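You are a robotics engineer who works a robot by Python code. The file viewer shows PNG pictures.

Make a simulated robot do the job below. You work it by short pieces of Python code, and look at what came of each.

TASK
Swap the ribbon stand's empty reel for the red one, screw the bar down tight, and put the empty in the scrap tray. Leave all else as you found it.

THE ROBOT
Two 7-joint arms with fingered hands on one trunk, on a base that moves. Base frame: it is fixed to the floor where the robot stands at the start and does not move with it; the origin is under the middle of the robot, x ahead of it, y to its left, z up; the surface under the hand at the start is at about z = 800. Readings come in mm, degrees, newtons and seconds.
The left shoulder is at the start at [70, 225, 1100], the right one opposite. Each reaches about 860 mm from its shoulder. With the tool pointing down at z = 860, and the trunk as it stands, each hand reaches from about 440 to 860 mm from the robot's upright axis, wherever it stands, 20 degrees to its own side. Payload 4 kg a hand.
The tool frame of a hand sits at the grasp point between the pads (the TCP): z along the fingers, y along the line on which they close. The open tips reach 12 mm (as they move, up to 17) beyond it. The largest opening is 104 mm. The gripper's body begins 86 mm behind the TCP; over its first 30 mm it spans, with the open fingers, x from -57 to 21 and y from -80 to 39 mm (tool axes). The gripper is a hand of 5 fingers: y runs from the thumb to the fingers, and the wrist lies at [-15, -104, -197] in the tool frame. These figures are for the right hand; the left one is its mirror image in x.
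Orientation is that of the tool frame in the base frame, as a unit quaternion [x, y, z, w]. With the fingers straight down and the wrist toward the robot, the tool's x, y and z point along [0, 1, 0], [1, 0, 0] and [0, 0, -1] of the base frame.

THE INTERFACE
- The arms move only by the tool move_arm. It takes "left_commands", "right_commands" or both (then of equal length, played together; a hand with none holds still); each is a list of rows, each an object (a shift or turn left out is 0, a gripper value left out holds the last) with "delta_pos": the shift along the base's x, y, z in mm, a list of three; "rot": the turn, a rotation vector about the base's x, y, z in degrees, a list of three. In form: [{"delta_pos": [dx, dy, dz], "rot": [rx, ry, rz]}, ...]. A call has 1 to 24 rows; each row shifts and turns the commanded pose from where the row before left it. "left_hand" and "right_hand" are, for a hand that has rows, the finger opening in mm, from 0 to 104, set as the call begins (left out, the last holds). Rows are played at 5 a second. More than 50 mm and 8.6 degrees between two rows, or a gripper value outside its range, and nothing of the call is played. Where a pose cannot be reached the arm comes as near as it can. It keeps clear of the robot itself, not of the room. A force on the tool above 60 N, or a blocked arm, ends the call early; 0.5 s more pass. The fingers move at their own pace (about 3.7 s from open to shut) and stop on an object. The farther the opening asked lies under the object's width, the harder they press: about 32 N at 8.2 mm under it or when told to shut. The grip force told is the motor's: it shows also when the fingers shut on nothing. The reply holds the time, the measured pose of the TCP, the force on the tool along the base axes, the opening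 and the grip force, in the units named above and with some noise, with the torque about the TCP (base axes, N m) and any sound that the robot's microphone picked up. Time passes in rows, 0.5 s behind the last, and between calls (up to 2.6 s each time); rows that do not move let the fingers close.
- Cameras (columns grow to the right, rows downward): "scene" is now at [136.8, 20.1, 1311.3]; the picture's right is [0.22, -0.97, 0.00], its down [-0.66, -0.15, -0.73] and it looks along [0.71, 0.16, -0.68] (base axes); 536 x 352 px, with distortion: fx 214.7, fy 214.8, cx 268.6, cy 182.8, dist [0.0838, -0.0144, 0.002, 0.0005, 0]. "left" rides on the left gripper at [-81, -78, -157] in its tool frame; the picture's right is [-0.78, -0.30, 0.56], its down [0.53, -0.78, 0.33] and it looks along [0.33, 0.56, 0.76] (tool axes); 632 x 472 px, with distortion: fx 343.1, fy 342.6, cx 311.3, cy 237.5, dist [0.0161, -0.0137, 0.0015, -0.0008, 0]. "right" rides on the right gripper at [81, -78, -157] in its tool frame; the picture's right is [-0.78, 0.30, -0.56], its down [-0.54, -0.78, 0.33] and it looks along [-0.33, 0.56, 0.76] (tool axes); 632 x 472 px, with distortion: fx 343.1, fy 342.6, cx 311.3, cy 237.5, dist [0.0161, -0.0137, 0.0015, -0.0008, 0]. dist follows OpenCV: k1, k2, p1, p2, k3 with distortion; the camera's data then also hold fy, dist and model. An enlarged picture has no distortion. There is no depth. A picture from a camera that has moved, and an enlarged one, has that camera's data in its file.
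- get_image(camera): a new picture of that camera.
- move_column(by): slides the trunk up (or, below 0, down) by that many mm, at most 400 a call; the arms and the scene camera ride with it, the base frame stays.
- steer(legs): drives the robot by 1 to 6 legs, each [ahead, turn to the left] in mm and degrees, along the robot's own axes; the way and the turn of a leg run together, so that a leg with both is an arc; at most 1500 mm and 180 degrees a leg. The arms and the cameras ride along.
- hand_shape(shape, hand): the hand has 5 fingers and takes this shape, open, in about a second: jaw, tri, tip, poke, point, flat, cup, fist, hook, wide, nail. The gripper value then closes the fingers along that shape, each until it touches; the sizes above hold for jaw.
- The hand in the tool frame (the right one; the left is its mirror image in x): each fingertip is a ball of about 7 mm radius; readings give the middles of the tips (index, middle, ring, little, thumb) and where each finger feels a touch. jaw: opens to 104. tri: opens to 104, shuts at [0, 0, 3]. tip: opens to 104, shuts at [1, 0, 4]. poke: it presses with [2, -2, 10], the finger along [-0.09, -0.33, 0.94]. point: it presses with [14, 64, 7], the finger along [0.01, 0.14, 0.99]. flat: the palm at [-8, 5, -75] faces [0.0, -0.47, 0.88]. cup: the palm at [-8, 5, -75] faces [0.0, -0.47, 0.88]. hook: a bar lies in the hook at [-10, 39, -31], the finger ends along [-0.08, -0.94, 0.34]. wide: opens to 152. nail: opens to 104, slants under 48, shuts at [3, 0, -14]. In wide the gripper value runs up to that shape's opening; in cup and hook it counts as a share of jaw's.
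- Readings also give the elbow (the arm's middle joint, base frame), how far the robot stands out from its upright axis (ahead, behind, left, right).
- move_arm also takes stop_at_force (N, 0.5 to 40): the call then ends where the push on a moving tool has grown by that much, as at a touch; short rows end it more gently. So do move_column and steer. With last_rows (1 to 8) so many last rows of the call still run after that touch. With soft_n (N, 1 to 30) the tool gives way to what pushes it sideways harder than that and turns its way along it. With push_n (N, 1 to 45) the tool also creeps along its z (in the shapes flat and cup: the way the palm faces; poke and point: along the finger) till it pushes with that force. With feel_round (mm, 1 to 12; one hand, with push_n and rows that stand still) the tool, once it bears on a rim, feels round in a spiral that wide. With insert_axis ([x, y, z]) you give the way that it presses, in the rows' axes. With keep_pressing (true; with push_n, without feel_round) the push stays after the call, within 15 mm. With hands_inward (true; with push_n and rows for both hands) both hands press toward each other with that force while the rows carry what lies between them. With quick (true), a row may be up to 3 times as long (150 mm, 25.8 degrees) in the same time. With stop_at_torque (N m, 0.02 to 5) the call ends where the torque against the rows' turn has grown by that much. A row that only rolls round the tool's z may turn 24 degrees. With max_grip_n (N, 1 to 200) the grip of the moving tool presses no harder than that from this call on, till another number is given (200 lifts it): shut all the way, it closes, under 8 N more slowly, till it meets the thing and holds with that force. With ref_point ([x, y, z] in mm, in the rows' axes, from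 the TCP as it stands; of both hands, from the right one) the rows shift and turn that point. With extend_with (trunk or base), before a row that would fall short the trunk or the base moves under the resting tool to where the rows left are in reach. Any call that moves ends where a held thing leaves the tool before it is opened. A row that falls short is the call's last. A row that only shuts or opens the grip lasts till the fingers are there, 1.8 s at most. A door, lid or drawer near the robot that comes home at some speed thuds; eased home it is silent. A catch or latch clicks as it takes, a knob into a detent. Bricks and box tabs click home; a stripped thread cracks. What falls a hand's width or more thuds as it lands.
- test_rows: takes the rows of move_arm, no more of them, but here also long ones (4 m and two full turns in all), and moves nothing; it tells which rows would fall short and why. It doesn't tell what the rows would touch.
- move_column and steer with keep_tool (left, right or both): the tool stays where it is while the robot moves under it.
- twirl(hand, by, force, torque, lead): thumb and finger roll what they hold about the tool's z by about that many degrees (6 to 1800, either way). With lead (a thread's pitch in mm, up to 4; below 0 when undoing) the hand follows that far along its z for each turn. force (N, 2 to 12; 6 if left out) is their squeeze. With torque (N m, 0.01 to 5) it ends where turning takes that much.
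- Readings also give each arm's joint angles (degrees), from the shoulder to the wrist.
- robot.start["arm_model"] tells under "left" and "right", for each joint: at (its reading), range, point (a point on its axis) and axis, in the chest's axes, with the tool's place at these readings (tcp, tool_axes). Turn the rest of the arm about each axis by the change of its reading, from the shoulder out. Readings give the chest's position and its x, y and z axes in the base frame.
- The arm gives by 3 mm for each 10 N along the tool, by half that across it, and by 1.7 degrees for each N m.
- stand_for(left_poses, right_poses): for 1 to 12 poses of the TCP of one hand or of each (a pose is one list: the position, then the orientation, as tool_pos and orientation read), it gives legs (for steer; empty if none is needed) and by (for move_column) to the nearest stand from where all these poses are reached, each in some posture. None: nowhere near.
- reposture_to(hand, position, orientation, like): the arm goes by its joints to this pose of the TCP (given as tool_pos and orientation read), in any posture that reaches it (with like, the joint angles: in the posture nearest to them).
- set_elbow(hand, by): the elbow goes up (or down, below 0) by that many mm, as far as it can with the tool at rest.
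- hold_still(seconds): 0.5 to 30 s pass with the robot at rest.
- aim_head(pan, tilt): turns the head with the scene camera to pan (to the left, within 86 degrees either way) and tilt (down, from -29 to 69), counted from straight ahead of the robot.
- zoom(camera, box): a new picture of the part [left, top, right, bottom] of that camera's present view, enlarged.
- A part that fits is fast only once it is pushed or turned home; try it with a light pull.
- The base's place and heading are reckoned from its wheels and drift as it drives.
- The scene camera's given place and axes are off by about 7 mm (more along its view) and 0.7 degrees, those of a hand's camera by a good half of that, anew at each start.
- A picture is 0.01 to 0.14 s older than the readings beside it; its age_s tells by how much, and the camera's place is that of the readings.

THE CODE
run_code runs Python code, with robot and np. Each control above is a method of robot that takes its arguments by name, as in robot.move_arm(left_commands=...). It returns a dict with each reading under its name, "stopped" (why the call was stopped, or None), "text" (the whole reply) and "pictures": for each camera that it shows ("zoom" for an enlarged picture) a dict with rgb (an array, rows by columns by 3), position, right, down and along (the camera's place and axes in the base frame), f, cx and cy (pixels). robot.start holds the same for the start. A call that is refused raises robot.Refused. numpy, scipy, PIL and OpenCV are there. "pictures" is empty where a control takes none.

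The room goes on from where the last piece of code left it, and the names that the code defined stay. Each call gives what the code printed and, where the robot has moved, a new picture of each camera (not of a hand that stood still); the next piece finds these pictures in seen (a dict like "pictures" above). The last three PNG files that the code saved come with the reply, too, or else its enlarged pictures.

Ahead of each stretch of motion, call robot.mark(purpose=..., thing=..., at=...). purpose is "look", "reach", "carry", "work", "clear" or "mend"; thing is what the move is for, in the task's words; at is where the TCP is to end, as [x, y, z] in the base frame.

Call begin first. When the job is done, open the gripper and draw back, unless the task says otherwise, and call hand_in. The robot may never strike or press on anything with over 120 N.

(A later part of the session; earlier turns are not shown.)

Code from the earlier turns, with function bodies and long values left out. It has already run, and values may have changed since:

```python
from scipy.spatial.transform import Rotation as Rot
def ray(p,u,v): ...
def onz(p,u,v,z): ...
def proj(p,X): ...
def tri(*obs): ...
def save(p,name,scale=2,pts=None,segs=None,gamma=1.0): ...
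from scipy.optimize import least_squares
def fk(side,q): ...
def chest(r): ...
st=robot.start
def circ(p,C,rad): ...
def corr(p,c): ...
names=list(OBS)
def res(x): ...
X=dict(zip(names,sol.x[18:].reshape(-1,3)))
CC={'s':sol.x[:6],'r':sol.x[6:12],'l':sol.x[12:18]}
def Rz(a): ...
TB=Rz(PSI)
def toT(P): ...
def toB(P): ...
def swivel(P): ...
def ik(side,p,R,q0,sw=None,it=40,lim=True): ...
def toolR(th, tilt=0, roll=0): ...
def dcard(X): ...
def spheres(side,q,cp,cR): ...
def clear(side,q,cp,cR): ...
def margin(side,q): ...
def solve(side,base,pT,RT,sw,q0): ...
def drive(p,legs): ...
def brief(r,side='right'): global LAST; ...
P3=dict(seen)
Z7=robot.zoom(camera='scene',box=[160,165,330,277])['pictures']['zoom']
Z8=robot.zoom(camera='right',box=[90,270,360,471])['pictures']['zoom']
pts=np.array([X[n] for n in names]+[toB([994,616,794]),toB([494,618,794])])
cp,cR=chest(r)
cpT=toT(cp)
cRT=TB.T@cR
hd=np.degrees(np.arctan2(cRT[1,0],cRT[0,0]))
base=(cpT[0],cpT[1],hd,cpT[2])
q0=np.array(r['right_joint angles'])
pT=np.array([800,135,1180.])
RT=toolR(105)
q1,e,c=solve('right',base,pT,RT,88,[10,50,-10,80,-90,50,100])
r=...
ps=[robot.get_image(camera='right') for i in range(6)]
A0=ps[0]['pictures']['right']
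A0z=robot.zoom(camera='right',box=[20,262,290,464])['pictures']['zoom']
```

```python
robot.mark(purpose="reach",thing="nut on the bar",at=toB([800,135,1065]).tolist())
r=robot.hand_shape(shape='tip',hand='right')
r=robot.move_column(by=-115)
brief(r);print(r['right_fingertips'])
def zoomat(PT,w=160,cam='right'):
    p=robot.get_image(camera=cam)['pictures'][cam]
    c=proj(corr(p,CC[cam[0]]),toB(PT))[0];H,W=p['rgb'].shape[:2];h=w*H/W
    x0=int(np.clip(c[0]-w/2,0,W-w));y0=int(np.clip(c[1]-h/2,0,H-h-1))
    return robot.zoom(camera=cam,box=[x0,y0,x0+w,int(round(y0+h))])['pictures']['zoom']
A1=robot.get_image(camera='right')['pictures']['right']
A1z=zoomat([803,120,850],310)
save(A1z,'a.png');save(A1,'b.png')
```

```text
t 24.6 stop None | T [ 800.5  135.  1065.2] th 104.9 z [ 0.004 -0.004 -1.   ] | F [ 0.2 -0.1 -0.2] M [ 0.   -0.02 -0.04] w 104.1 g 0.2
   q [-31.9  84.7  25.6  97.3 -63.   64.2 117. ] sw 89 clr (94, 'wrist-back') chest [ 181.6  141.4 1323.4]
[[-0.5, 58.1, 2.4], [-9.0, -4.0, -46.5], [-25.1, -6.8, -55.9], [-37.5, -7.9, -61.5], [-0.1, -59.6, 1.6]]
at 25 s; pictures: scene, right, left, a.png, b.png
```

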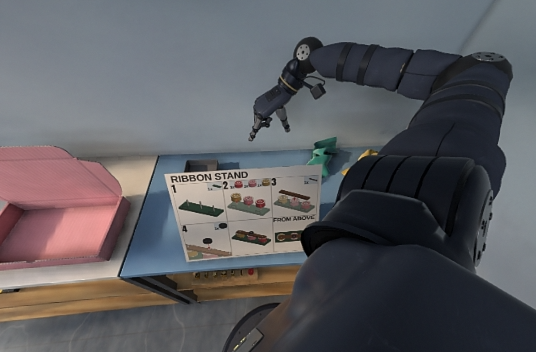

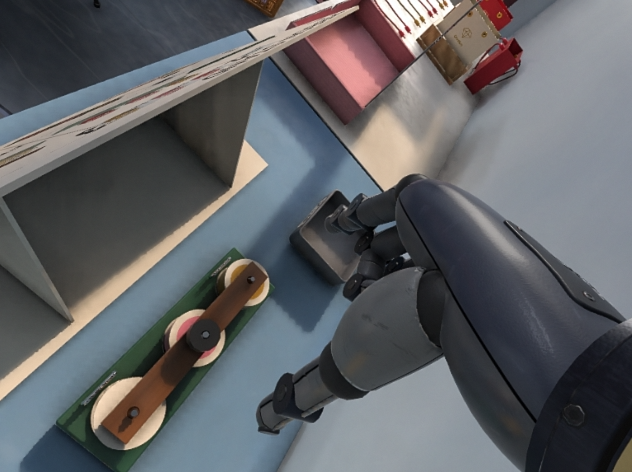

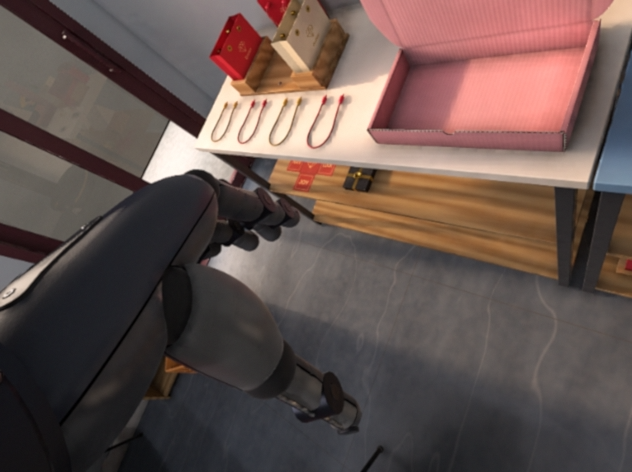

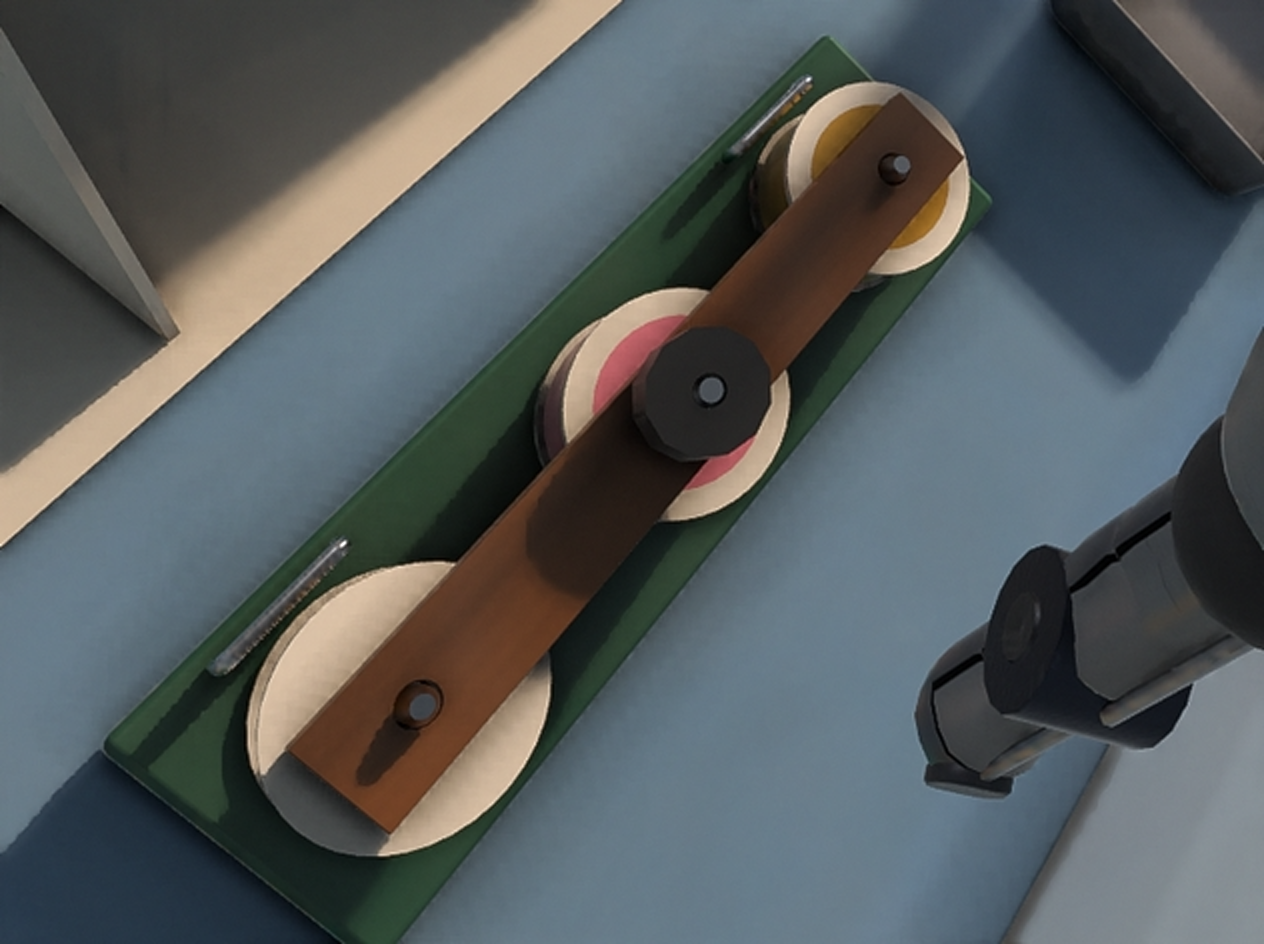

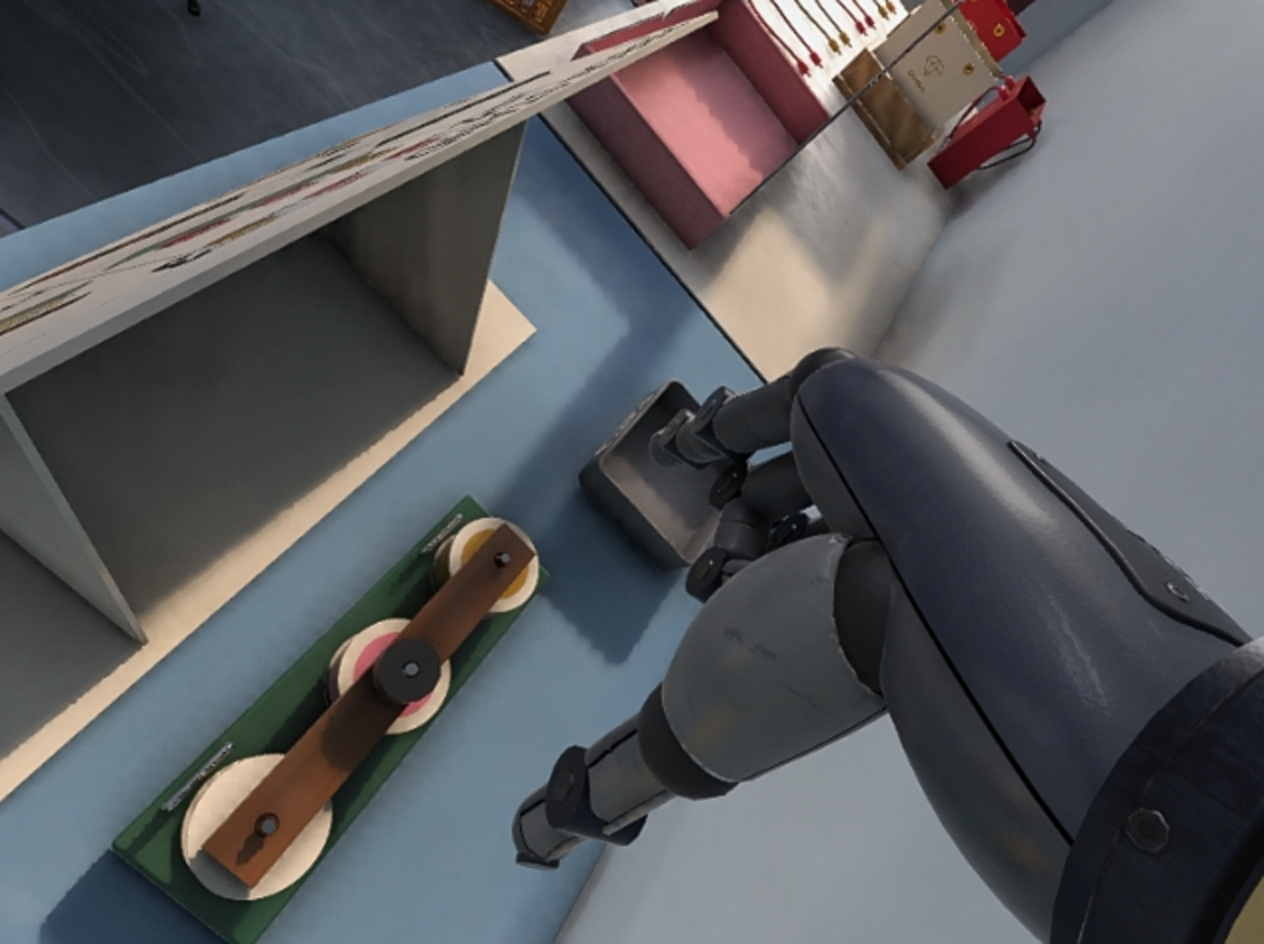

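```python
DB=[]  # (pose id, picture, point name, u, v, sigma px)
def add(pid,p,d,sig=1.0,scale=2):
    for n,(u,v) in d.items(): DB.append((pid,p,n,(u+.5)/scale-.5,(v+.5)/scale-.5,sig))
add('3',Z8,{'footL':(688,635),'baseFL':(1027,833),'BL':(247,865),'tabBL':(1024,110)},1.0)
add('A0',A0z,{'pinR':(460,680),'pinM':(733,392),'pinL':(928,173),'barNR':(340,717),'barFR':(431,791),'barNL':(933,100),'barFL':(994,161),'baseNL':(872,38),'baseFL':(1037,196),'strutR':(237,346)},0.7)
add('A0',A0,{'footL':(480,390),'TL':(598,167),'strutL':(411,435)},0.6)
add('A1',A1z,{'pinR':(422,707),'pinM':(711,390),'pinL':(902,165),'barNR':(286,749),'barFR':(390,833),'barNL':(900,91),'barFL':(963,156),'baseNL':(828,35),'baseFL':(993,200),'strutR':(171,339)},0.7)
add('A1',A1,{'footL':(537,329),'TL':(717,14),'strutL':(460,375)},0.6)
C_prior=CC['r'].copy()
EXTRA=[]
def BA(show=True):
    global XT,PC
    nm=sorted({d[2] for d in DB if len({e[0] for e in DB if e[2]==d[2]})>1});ids=sorted({d[0] for d in DB})
    D=[d for d in DB if d[2] in nm]
    X0=np.array([tri(*[(corr(d[1],CC['r']),d[3],d[4]) for d in D if d[2]==n])[0] for n in nm])
    groups={}
    for d in D: groups.setdefault((d[0],id(d[1])),[]).append(d)
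    def res(x):
        c=x[:6];pc=dict(zip(ids,x[6:6+6*len(ids)].reshape(-1,6)));XX=dict(zip(nm,x[6+6*len(ids):].reshape(-1,3)));out=[]
        for (pid,_),g in groups.items():
            e=proj(corr(g[0][1],c+pc[pid]),[XX[d[2]] for d in g])-np.array([[d[3],d[4]] for d in g])
            out+=list((e/np.array([[d[5]] for d in g])).ravel())
        out+=list(c[:3]/2.5)+list((c[3:]-C_prior[3:]*.5)/.3)
        for i in ids: out+=list(pc[i][:3]/.5)+list(pc[i][3:]/.1)
        for grp in (['pinR','pinL'],['barNR','barFR','barNL','barFL'],['baseNL','baseFL'],['strutR','strutL','footL']):
            zz=np.array([XX[n][2] for n in grp if n in XX]);out+=list((zz-zz.mean())/.3)
        out+=list((XX['pinR']+XX['pinL']-2*XX['pinM'])[:2]/.2)
        for f in EXTRA: out+=list(f(c,pc,XX))
        return np.array(out)
    s=least_squares(res,np.r_[CC['r'],np.zeros(6*len(ids)),X0.ravel()],loss='soft_l1',f_scale=1.5,x_scale='jac',max_nfev=60)
    cov=np.linalg.inv(s.jac.T@s.jac);sd=np.sqrt(np.diag(cov))
    CC['r']=s.x[:6];PC=dict(zip(ids,s.x[6:6+6*len(ids)].reshape(-1,6)));XT=dict(zip(nm,toT(s.x[6+6*len(ids):].reshape(-1,3))))
    print('cam',s.x[:6].round(2),'sd',sd[:6].round(2),'rms',np.sqrt(np.mean(s.fun**2)).round(2),'max',np.abs(s.fun).max().round(1))
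    if show:
        for n,e in zip(nm,sd[6+6*len(ids):].reshape(-1,3)): print(n,XT[n].round(1),e.round(1))
BA()
CMD={'p':toT(r['right_tool_pos']),'R':TB.T@Rot.from_quat(r['right_orientation']).as_matrix()}
def mkrows(wps,step=30,astep=6.0):
    # waypoints (pos,R or None[,step]) in the table frame, from the commanded pose
    rows=[];p,R=CMD['p'].copy(),CMD['R'].copy();poses=[]
    for w in wps:
        p1=np.array(w[0],float);R1=R if w[1] is None else w[1];stp=w[2] if len(w)>2 else step
        rv=Rot.from_matrix(R1@R.T).as_rotvec(degrees=True)
        n=max(1,int(np.ceil(max(np.linalg.norm(p1-p)/stp,np.linalg.norm(rv)/astep)-1e-6)))
        for k in range(n):
            rows.append({'delta_pos':toB((p1-p)/n).tolist(),'rot':toB(rv/n).tolist()})
            poses.append((p+(p1-p)*(k+1)/n,Rot.from_rotvec(rv*(k+1)/n,degrees=True).as_matrix()@R))
        p,R=p1,R1
    return rows,poses
def check(wps,dsw=0,**k):
    rows,poses=mkrows(wps,**k);cp,cR=chest(LAST);cp=toT(cp);cR=TB.T@cR;q=np.array(LAST['right_joint angles']);sw=swivel(fk('right',q)[2])
    for mode in ('fixed','minnorm'):
        q=np.array(LAST['right_joint angles']);worst=(999,);em=0
        for p,R in poses:
            q,e=ik('right',cR.T@(p-cp),cR.T@R,q,sw+dsw if mode=='fixed' else None);worst=min(worst,clear('right',q,cp,cR)+(p.round().tolist(),));em=max(em,e)
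        print(mode,len(rows),'rows; worst',worst,'err',round(em,1),'q',q.round(),'sw',round(swivel(fk('right',q)[2])))
    if len(rows)<=24: print(robot.test_rows(right_commands=rows)['text'])
def go(wps,hand=None,step=30,astep=6.0,still=0,**k):
    rows,poses=mkrows(wps,step,astep);rows+=[{'delta_pos':[0,0,0]}]*still
    if hand is not None: k['right_hand']=hand
    r=robot.move_arm(right_commands=rows,**k)
    if r['stopped'] or 'push_n' in k or 'soft_n' in k: sync(r)
    elif poses: CMD['p'],CMD['R']=poses[-1]
    brief(r);print('   cmd',CMD['p'].round(1),{a:r[a] for a in r if a not in st and a!='taken'})
    return r
def sync(r):
    CMD['p']=toT(r['right_tool_pos']);CMD['R']=TB.T@Rot.from_quat(r['right_orientation']).as_matrix()
wp=[([XT['pinM'][0],XT['pinM'][1],955],toolR(112))]
check(wp)
```

```text
cam [ 0.23 -0.01  0.15 -0.11  0.09  0.03] sd [2.42 2.3  2.43 0.18 0.25 0.29] rms 0.33 max 1.2
TL [ 670.1  419.6 1062. ] [3.2 4.2 4. ]
barFL [818.3 246.2 853.6] [2.2 3.1 5.3]
barFR [815.8  37.1 853.6] [2.6 2.6 5.3]
barNL [790.9 246.8 853.6] [2.3 3.1 5.3]
barNR [787.9  37.4 853.6] [2.6 2.6 5.3]
baseFL [843.8 264.1 815.2] [2.2 2.4 5.1]
baseNL [766.1 264.1 815.2] [2.5 2.5 5.2]
footL [712.4 418.8 803.9] [2.8 2.7 4.7]
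pinL [804.3 225.5 862. ] [2.2 3.2 5.6]
pinM [803.1 141.1 872.5] [2.3 2.7 5.4]
pinR [802.   56.8 862. ] [2.5 2.6 5.6]
strutL [702.2 334.  803.9] [2.9 2.6 4.7]
strutR [705.8  84.6 803.9] [2.8 2.7 4.7]
fixed 4 rows; worst (77, 'cam-card', [803.0, 141.0, 955.0]) err 0.1 q [  9.  76. -24.  86. -66.  62. 102.] sw 89
minnorm 4 rows; worst (77, 'cam-card', [803.0, 141.0, 955.0]) err 0.1 q [-63. 105.  22.  86. -27.  44.  80.] sw 53
every row is in reach
right fingertips at the last pose, as now bent (base frame): [[676.0, 436.0, 953.0], [724.0, 395.0, 1002.0], [738.0, 403.0, 1010.0], [748.0, 410.0, 1017.0], [753.0, 347.0, 953.0]]
at 25 s; pictures: scene
```

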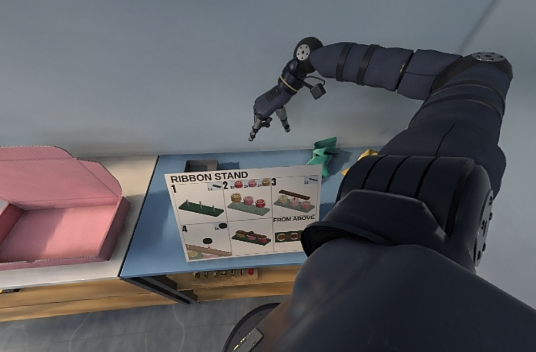

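```python
CARD=dict(o=np.array([527,-4,803.]),a=np.array([-7,421,0.]),b=np.array([151,3,259.]))
robot.mark(purpose="reach",thing="nut on the bar",at=toB([803,141,870]).tolist())
r=go([([803,141,950],toolR(118))],hand=54)
print(r['right_fingertips'])
```

```text
t 25.8 stop None | T [803.2 141.7 948.6] th 118.1 z [-0.002  0.006 -1.   ] | F [-0.  -0.6  0.2] M [-0.04 -0.02  0.01] w 50.2 g 0.0
   q [-65.4 109.4  20.5  83.  -19.5  46.5  70.7] sw 47 clr (69, 'wrist-back') chest [ 182.2  142.  1325.3]
   cmd [803. 141. 950.] {"right joints allow a turn about the tool's z of": [200.0, -20.0]}
[[0.7, 31.2, 4.3], [-9.0, -4.0, -46.5], [-25.4, -6.9, -56.0], [-36.2, -8.5, -61.5], [-0.5, -31.9, 2.8]]
at 26 s; pictures: scene, right
```

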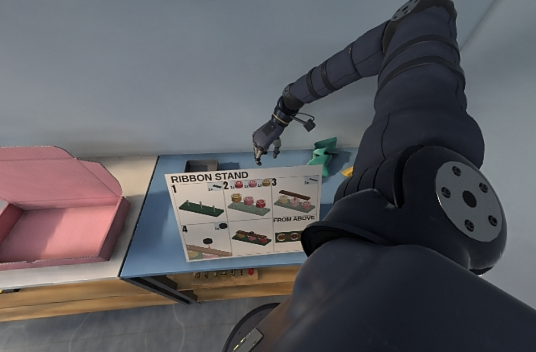

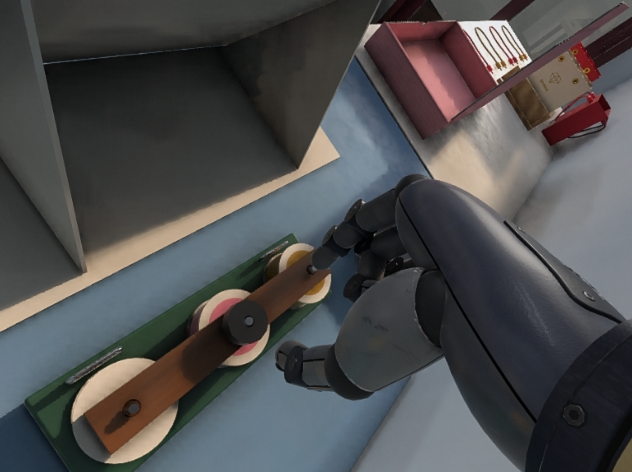

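```python
g=robot.get_image(camera='right');A2=g['pictures']['right'];print(g['text'],g['taken'])
A2z=zoomat([803,120,850],440)
A2n=zoomat([803,141,868],120)
save(A2z,'a.png');save(A2,'b.png');save(A2n,'c.png',gamma=0.6)
```

```text
taken
at 26 s; pictures: a.png, b.png, c.png
```

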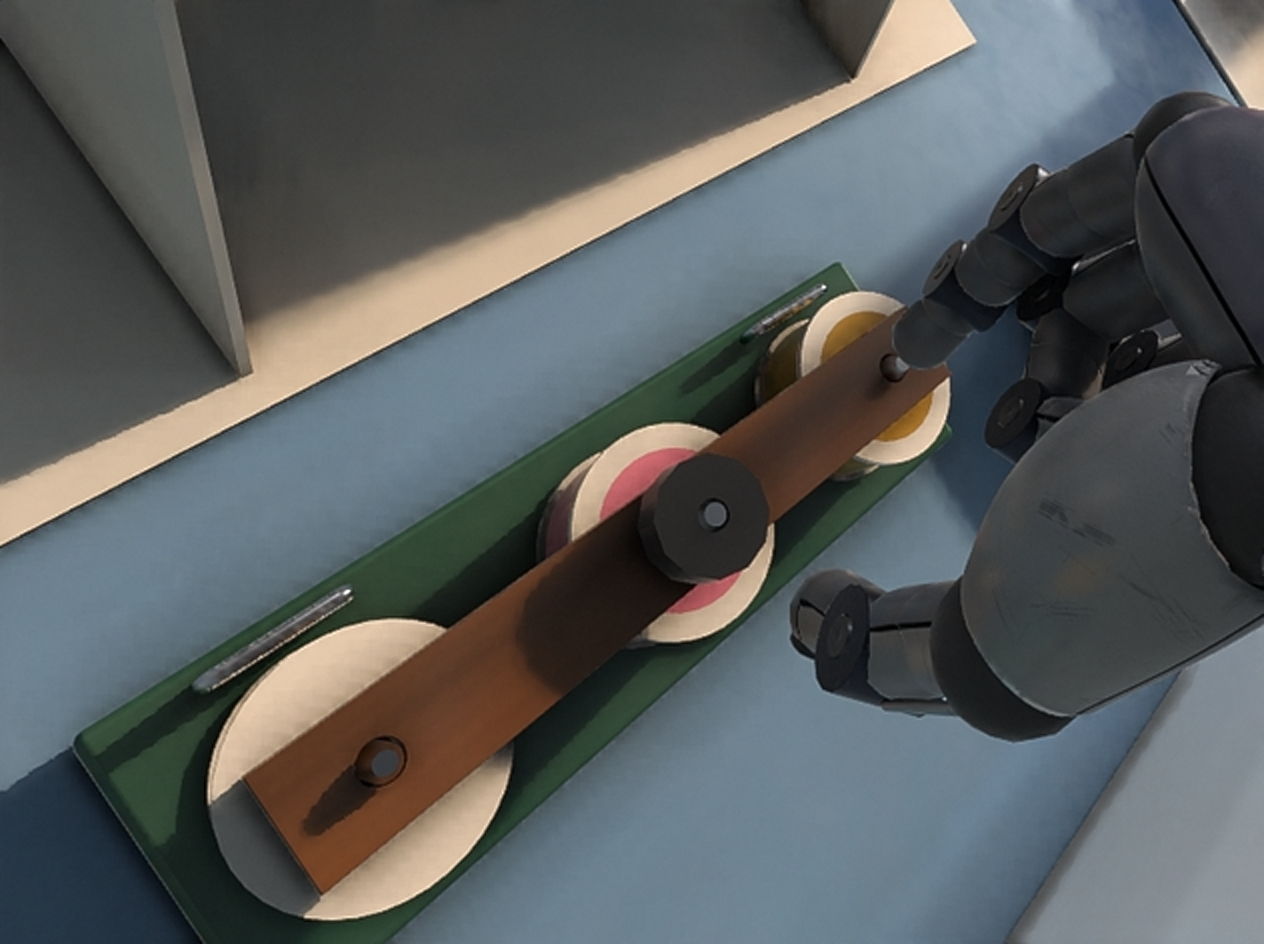

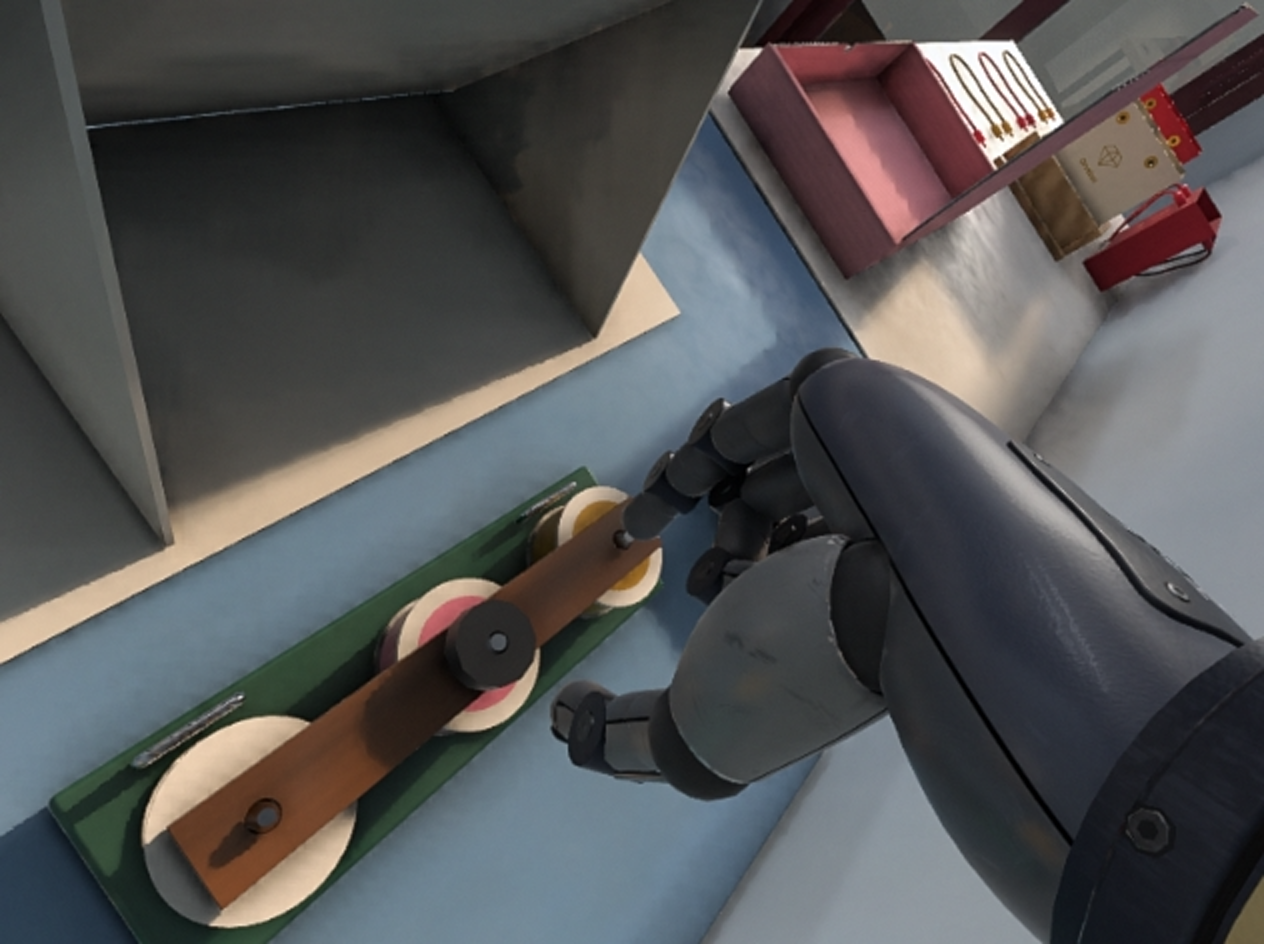

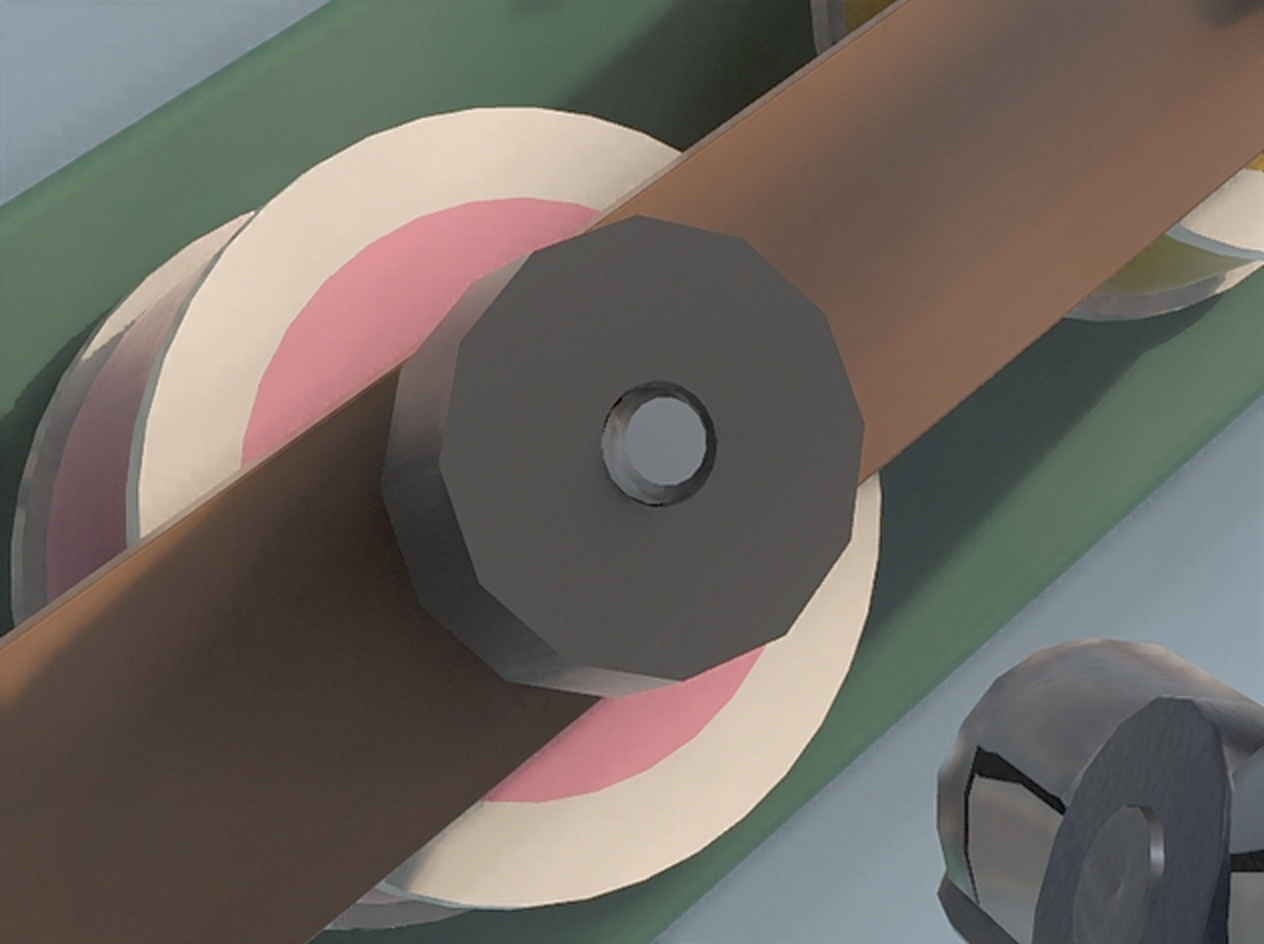

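```python
add('A2',A2z,{'pinR':(385,763),'barNR':(243,777),'barFR':(322,895),'baseNL':(839,261),'strutR':(246,377),'footL':(977,41),'strutL':(853,79)},0.7)
add('A2',A2n,{'pinM':(666,440)},1.0)
BA()
def toolcam(p):
    # the same picture with its camera placed in the tool frame
    Rq=Rot.from_quat(st['right_orientation']).as_matrix();q=dict(p)
    q['position']=np.array([80.6,-77.8,-157.1])
    B=np.array([[-0.7755,0.2968,-0.5572],[-0.5355,-0.7768,0.3315],[-0.3342,0.5555,0.7614]]).T
    U,_,V=np.linalg.svd(B);B=U@V
    q['right'],q['down'],q['along']=B.T
    return q
Rq=Rot.from_quat(r['right_orientation']).as_matrix();pp=r['pictures'].get('right',A2)
print(r['pictures'].keys(),Rq.T@(pp['position']-r['right_tool_pos']),Rq.T@pp['right'],Rq.T@pp['down'],Rq.T@pp['along'])
F2=robot.zoom(camera='right',box=[215,232,415,382])['pictures']['zoom']
tc=corr(toolcam(F2),CC['r']);ft=np.array(r['right_fingertips'])
save(tc,'a.png',pts=np.vstack([circ(tc,ft[0],7),circ(tc,ft[4],7.7)]),gamma=0.6)
cp,cR=chest(r);cpT=toT(cp);cRT=TB.T@cR;base=(cpT[0],cpT[1],np.degrees(np.arctan2(cRT[1,0],cRT[0,0])),cpT[2])
for z in (950,868):
    q=np.array(r['right_joint angles'])
    for sw in (47,55,65,75,80,85,90,100,110):
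        q,e=ik('right',cRT.T@(np.array([803,141,z])-cpT),cRT.T@toolR(118),q,sw,it=100,lim=False);print(z,sw,q.round(),round(e,1),clear('right',q,cpT,cRT))
check([([803,141,868],None)])
```

```text
cam [-0.38  0.34 -0.54 -0.04  0.05  0.17] sd [2.25 2.19 2.36 0.17 0.19 0.24] rms 0.4 max 1.3
TL [ 669.4  419.6 1062.6] [2.9 4.1 3.7]
barFL [816.9 246.1 853.4] [1.8 2.7 4.7]
barFR [814.1  36.7 853.4] [2.1 2.  4.7]
barNL [789.5 246.7 853.3] [1.8 2.7 4.7]
barNR [786.1  37.1 853.4] [2.1 2.1 4.7]
baseFL [842.5 264.6 813.9] [1.8 2.1 3.7]
baseNL [764.4 264.7 813.9] [1.9 2.2 3.7]
footL [710.7 419.9 803. ] [2.1 2.3 3.5]
pinL [802.8 225.4 861.7] [1.8 2.2 3.6]
pinM [801.5 140.9 872. ] [1.9 2.1 3.2]
pinR [800.3  56.5 861.8] [2.  2.  3.6]
strutL [701.1 335.  803. ] [2.1 2.2 3.6]
strutR [704.   84.7 803. ] [2.2 2.2 3.5]
dict_keys([]) [  81.84550981  -76.8327787  -157.83208369] [-0.77772627  0.29573628 -0.55472006] [-0.53292735 -0.77808768  0.33230099] [-0.33344804  0.55406887  0.76278797]
950 47 [-65. 109.  20.  83. -20.  46.  71.] 0.0 (70, 'wrist-back')
950 55 [-73. 105.  33.  83. -30.  49.  78.] 0.0 (70, 'wrist-back')
950 65 [-95. 100.  63.  83. -42.  53.  85.] 0.0 (70, 'wrist-back')
950 75 [-131.  100.  107.   83.  -52.   58.   90.] 0.0 (70, 'wrist-back')
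950 80 [-147.  101.  126.   83.  -57.   60.   93.] 0.0 (70, 'wrist-back')
950 85 [-158.  103.  140.   83.  -62.   63.   95.] 0.0 (70, 'wrist-back')
950 90 [-165.  106.  151.   83.  -66.   66.   96.] 0.0 (70, 'wrist-back')
950 100 [-173.  112.  166.   83.  -74.   73.   99.] 0.0 (70, 'wrist-back')
950 110 [-175.  118.  176.   83.  -82.   80.  100.] 0.0 (70, 'wrist-back')
868 47 [-98. 111.  47.  73. -19.  45.  65.] 0.1 (70, 'wrist-back')
868 55 [-109.  109.   64.   73.  -30.   47.   71.] 0.0 (70, 'wrist-back')
868 65 [-127.  108.   90.   73.  -42.   50.   78.] 0.0 (70, 'wrist-back')
868 75 [-145.  109.  115.   73.  -53.   55.   83.] 0.0 (70, 'wrist-back')
868 80 [-152.  110.  126.   73.  -58.   57.   85.] 0.0 (70, 'wrist-back')
868 85 [-158.  112.  136.   73.  -63.   60.   87.] 0.0 (66, 'fore-card')
868 90 [-163.  114.  144.   73.  -68.   63.   88.] 0.0 (59, 'fore-card')
868 100 [-169.  119.  158.   73.  -77.   69.   90.] 0.0 (45, 'fore-card')
868 110 [-172.  125.  169.   73.  -85.   75.   91.] 0.0 (28, 'fore-card')
fixed 3 rows; worst (56, 'wrist-back', [803.0, 141.0, 923.0]) err 211.5 q [-66. 105.  21.  86. -19.  42.  65.] sw 49
minnorm 3 rows; worst (45, 'wrist-back', [803.0, 141.0, 868.0]) err 90.1 q [-66. 129.   1.  76.  30.  46.  34.] sw 21
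right hand would fall short: row 1, 2, 3 (row 1: joint 1 at its end (1 is at the shoulder); short by 4.0 mm and 0.0 degrees; another posture of the arm reaches the last pose; with extend_with the robot looks for a place from which the rows are in reach)
right fingertips at the last pose, as now bent (base frame): [[691.0, 414.0, 864.0], [724.0, 396.0, 915.0], [737.0, 405.0, 924.0], [745.0, 413.0, 930.0], [738.0, 369.0, 865.0]]
at 26 s; pictures: scene, a.png
```

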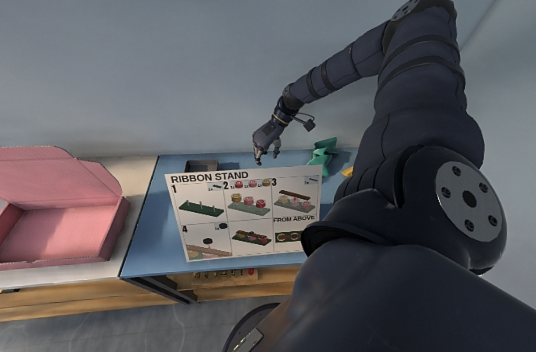

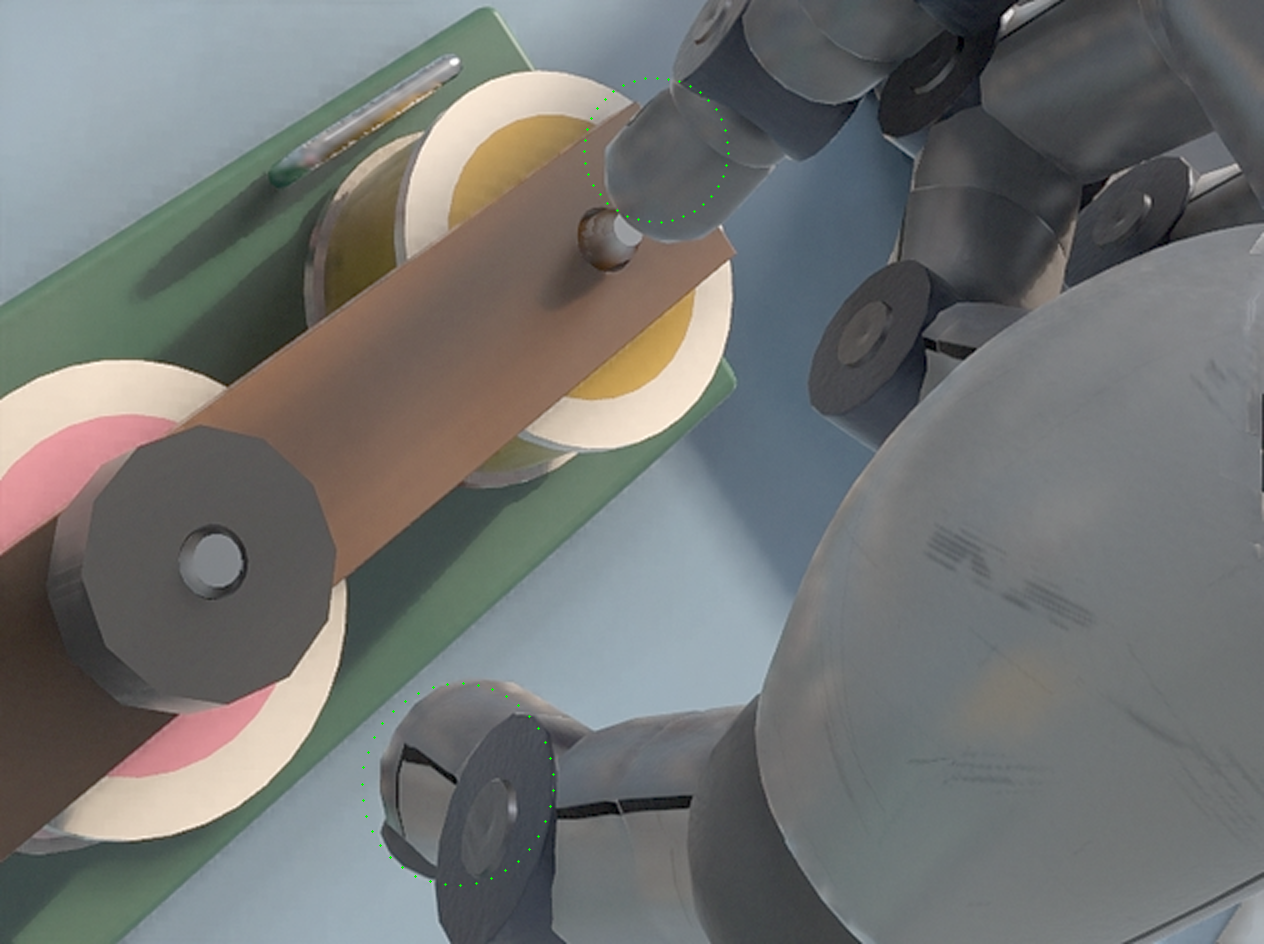

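```python
def sim(q,p,R,wps,cp,cR,verbose=True):
    q=np.array(q,float);p=np.array(p,float)
    for nme,p1,R1 in wps:
        p1=np.array(p1,float);R1=R if R1 is None else R1;rv=Rot.from_matrix(R1@R.T).as_rotvec()
        n=int(max(np.linalg.norm(p1-p)/10,np.degrees(np.linalg.norm(rv))/3))+1;worst=(999,);mm=999
        for k in range(1,n+1):
            q,e=ik('right',cR.T@(p+(p1-p)*k/n-cp),cR.T@Rot.from_rotvec(rv*k/n).as_matrix()@R,q,None,it=15,lim=False)
            worst=min(worst,clear('right',q,cp,cR));mm=min(mm,margin('right',q))
        print('  ',nme,q.round(),'sw',round(swivel(fk('right',q)[2])),worst,'marg',round(mm),'e',round(e))
        p,R=p1,R1
    return q
sim([-31.9,84.7,25.6,97.3,-63,64.2,117],[800.5,135,1065],toolR(105),[('actual',[803,141,950],toolR(118))],cpT,cRT)
job=[('nut',[802,141,868],toolR(118)),('up',[802,141,905],None),('out',[790,-40,900],None),('nutpark',[735,-90,812],toolR(130)),('up',[790,-40,900],toolR(150)),('bar+',[801,99,890],toolR(180)),('bar',[801,99,855],None),('up',[801,99,900],None),('out',[780,-130,900],None),('barpark',[680,-170,810],None),('up',[760,-100,900],toolR(160)),('empty+',[800,57,890],toolR(110)),('empty',[800,57,840],None),('up',[810,57,915],None),('tray+',[855,405,900],toolR(80)),('tray',[855,405,830],None),('up',[855,405,900],None),('back',[820,-60,910],toolR(100)),('red+',[578,-272,900],toolR(130)),('red',[578,-272,830],None)]
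for tz,sw in ((1325,90),(1360,85)):
    c=cpT.copy();c[2]=tz;p0=np.array([802,141,950+tz-1325])
    q,e=ik('right',cRT.T@(p0-c),cRT.T@toolR(118),[10,60,-20,80,-70,60,100],sw,it=100);print(tz,sw,q.round())
    sim(q,p0,toolR(118),job,c,cRT)
q0=np.array(r['right_joint angles'])
for sw in (80,90):
    q1,e=ik('right',cRT.T@(np.array([802,141,950])-cpT),cRT.T@toolR(118),[10,60,-20,80,-70,60,100],sw,it=100);print(q1.round())
    for f in np.linspace(0,1,7):
        q=q0+(q1-q0)*f;t=fk('right',q)[0];print((cRT@t+cpT).round(),clear('right',q,cpT,cRT))
```

```text
actual [-68. 107.  26.  83. -25.  47.  74.] sw 51 (70, 'wrist-back') marg -2 e 0
1325 90 [ 14.  74. -28.  84. -66.  66.  97.]
   nut [ 14.  64. -32.  73. -70.  64.  89.] sw 93 (55, 'fore-card') marg 49 e 0
   up [ 14.  69. -30.  78. -69.  65.  93.] sw 91 (61, 'fore-card') marg 50 e 0
   out [-23.  92. -28.  73. -23.  58.  52.] sw 44 (64, 'cam-card') marg 43 e 0
   nutpark [-21.  78. -30.  65. -37.  62.  40.] sw 47 (86, 'wrist-back') marg 43 e 0
   up [  0.  80. -29.  67. -59.  83.  45.] sw 70 (47, 'wrist-back') marg 32 e 0
   bar+ [ 33.  57. -40.  62. -90. 104.  41.] sw 102 (30, 'wrist-back') marg 11 e 0
   bar [ 33.  53. -41.  55. -92. 101.  37.] sw 102 (30, 'wrist-back') marg 12 e 0
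   up [ 33.  58. -39.  63. -89. 105.  42.] sw 102 (30, 'wrist-back') marg 10 e 0
   out [ -0.  84. -37.  65. -67.  89.  15.] sw 60 (31, 'wrist-back') marg 11 e 0
   barpark [-16.  84. -46.  73. -58.  65.  10.] sw 35 (57, 'wrist-back') marg 28 e 0
   up [ -7.  89. -39.  71. -49.  78.  29.] sw 50 (72, 'wrist-back') marg 37 e 0
   empty+ [  0.  82. -35.  79. -46.  52.  79.] sw 66 (65, 'cam-card') marg 37 e 0
   empty [  3.  73. -36.  71. -51.  53.  77.] sw 71 (66, 'cam-card') marg 62 e 0
   up [  1.  84. -34.  79. -45.  54.  81.] sw 67 (70, 'cam-card') marg 61 e 0
   tray+ [  48.   39.  -51.   60. -104.   48.  150.] sw 114 (32, 'upper-card') marg 22 e 0
   tray [  45.   32.  -50.   45. -100.   42.  137.] sw 116 (2, 'fore-card') marg 23 e 0
   up [  48.   39.  -51.   60. -104.   48.  150.] sw 114 (6, 'fore-card') marg 22 e 0
   back [-14.  95. -43.  71.  -8.  53.  55.] sw 36 (33, 'upper-card') marg 22 e 0
   red+ [-17. 100. -94.  81.  22.  61. -20.] sw -23 (19, 'cam-rwall') marg 43 e 0
   red [-15.  89. -92.  69.  20.  60. -16.] sw -20 (19, 'cam-rwall') marg 48 e 0
1360 85 [ 21.  77. -39.  84. -62.  63.  95.]
   nut [ 20.  63. -42.  67. -66.  60.  83.] sw 88 (65, 'fore-card') marg 52 e 0
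   up [ 20.  68. -41.  73. -65.  61.  87.] sw 86 (66, 'cam-card') marg 54 e 0
   out [ -9.  84. -37.  68. -33.  60.  55.] sw 52 (64, 'cam-card') marg 54 e 0
   nutpark [-10.  72. -40.  57. -40.  64.  38.] sw 50 (86, 'wrist-back') marg 51 e 0
   up [ 10.  76. -41.  61. -59.  82.  42.] sw 69 (47, 'wrist-back') marg 33 e 0
   bar+ [ 36.  55. -50.  55. -87.  98.  37.] sw 96 (30, 'wrist-back') marg 17 e 0
   bar [ 37.  51. -51.  47. -89.  96.  32.] sw 96 (30, 'wrist-back') marg 17 e 0
   up [ 36.  57. -49.  57. -86.  99.  38.] sw 96 (30, 'wrist-back') marg 16 e 0
   out [ 10.  79. -48.  59. -69.  88.  13.] sw 60 (31, 'wrist-back') marg 16 e 0
   barpark [ -7.  77. -54.  65. -61.  66.   9.] sw 38 (57, 'wrist-back') marg 29 e 0
   up [  3.  83. -47.  65. -53.  78.  28.] sw 53 (72, 'wrist-back') marg 37 e 0
   empty+ [  8.  78. -45.  74. -45.  51.  76.] sw 66 (65, 'cam-card') marg 37 e 0
   empty [ 10.  69. -46.  64. -48.  53.  72.] sw 70 (66, 'cam-card') marg 62 e 0
   up [ 10.  80. -44.  75. -45.  53.  78.] sw 67 (70, 'cam-card') marg 62 e 0
   tray+ [ 50.  38. -61.  53. -96.  41. 146.] sw 106 (57, 'cam-card') marg 26 e 0
   tray [ 48.  27. -56.  33. -88.  37. 126.] sw 112 (22, 'fore-card') marg 28 e 0
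   up [ 50.  38. -61.  53. -96.  41. 146.] sw 106 (27, 'fore-card') marg 26 e 0
   back [-10.  87. -43.  65. -16.  53.  57.] sw 43 (51, 'cam-card') marg 27 e 0
   red+ [-28.  95. -82.  75.  23.  61. -19.] sw -23 (19, 'cam-rwall') marg 38 e 0
   red [-24.  83. -79.  62.  16.  60. -12.] sw -17 (19, 'cam-rwall') marg 38 e 0
[ 32.  79. -54.  84. -57.  60.  93.]
[803. 142. 949.] (69, 'wrist-back')
[827.  97. 972.] (60, 'wrist-back')
[832.  67. 979.] (61, 'wrist-back')
[827.  56. 973.] (65, 'wrist-back')
[817.  67. 961.] (69, 'wrist-back')
[808.  98. 951.] (71, 'wrist-back')
[802. 141. 950.] (71, 'wrist-back')
[ 14.  74. -28.  84. -66.  66.  97.]
[803. 142. 949.] (69, 'wrist-back')
[822. 103. 971.] (61, 'wrist-back')
[827.  75. 978.] (60, 'wrist-back')
[824.  64. 974.] (64, 'wrist-back')
[816.  73. 964.] (67, 'wrist-back')
[808.  99. 954.] (69, 'wrist-back')
[802. 141. 950.] (71, 'wrist-back')
at 26 s; pictures: none, as the robot has not moved
```

```python
pT=np.array([802,141,935.]);RT=toolR(118)
q1,e=ik('right',cRT.T@(pT-cpT),cRT.T@RT,[20,70,-40,80,-60,60,95],80,it=100);print(q1.round())
robot.mark(purpose="reach",thing="nut on the bar",at=toB(pT).tolist())
r=robot.reposture_to(hand='right',position=toB(pT).tolist(),orientation=Rot.from_matrix(TB@RT).as_quat().tolist(),like=q1.tolist())
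brief(r);CMD['p'],CMD['R']=pT,RT;print(r['right_fingertips'])
A3=robot.get_image(camera='right')['pictures']['right']
A3z=zoomat([803,120,850],460)
A3n=zoomat([803,141,868],120)
F3=robot.zoom(camera='right',box=[215,232,415,382])['pictures']['zoom']
tc=corr(toolcam(F3),CC['r']);ft=np.array(r['right_fingertips'])
save(A3z,'a.png');save(A3n,'b.png',gamma=0.6);save(tc,'c.png',pts=np.vstack([circ(tc,ft[0],7),circ(tc,ft[4],7.7)]),gamma=0.6)
```

```text
[ 31.  77. -53.  82. -58.  60.  92.]
t 29.5 stop None | T [802.4 140.8 935.4] th 118.1 z [-0.002 -0.002 -1.   ] | F [ 0.6 -0.3 -0.2] M [ 0.02 -0.05  0.  ] w 53.5 g 0.1
   q [ 29.7  76.9 -51.5  81.6 -58.2  60.5  91.8] sw 81 clr (69, 'wrist-back') chest [ 181.9  141.4 1325.2]
[[0.0, 34.0, 3.7], [-9.0, -4.0, -46.5], [-25.4, -6.9, -56.0], [-36.2, -8.5, -61.5], [0.4, -35.1, 2.9]]
at 30 s; pictures: scene, right, a.png, b.png, c.png
```

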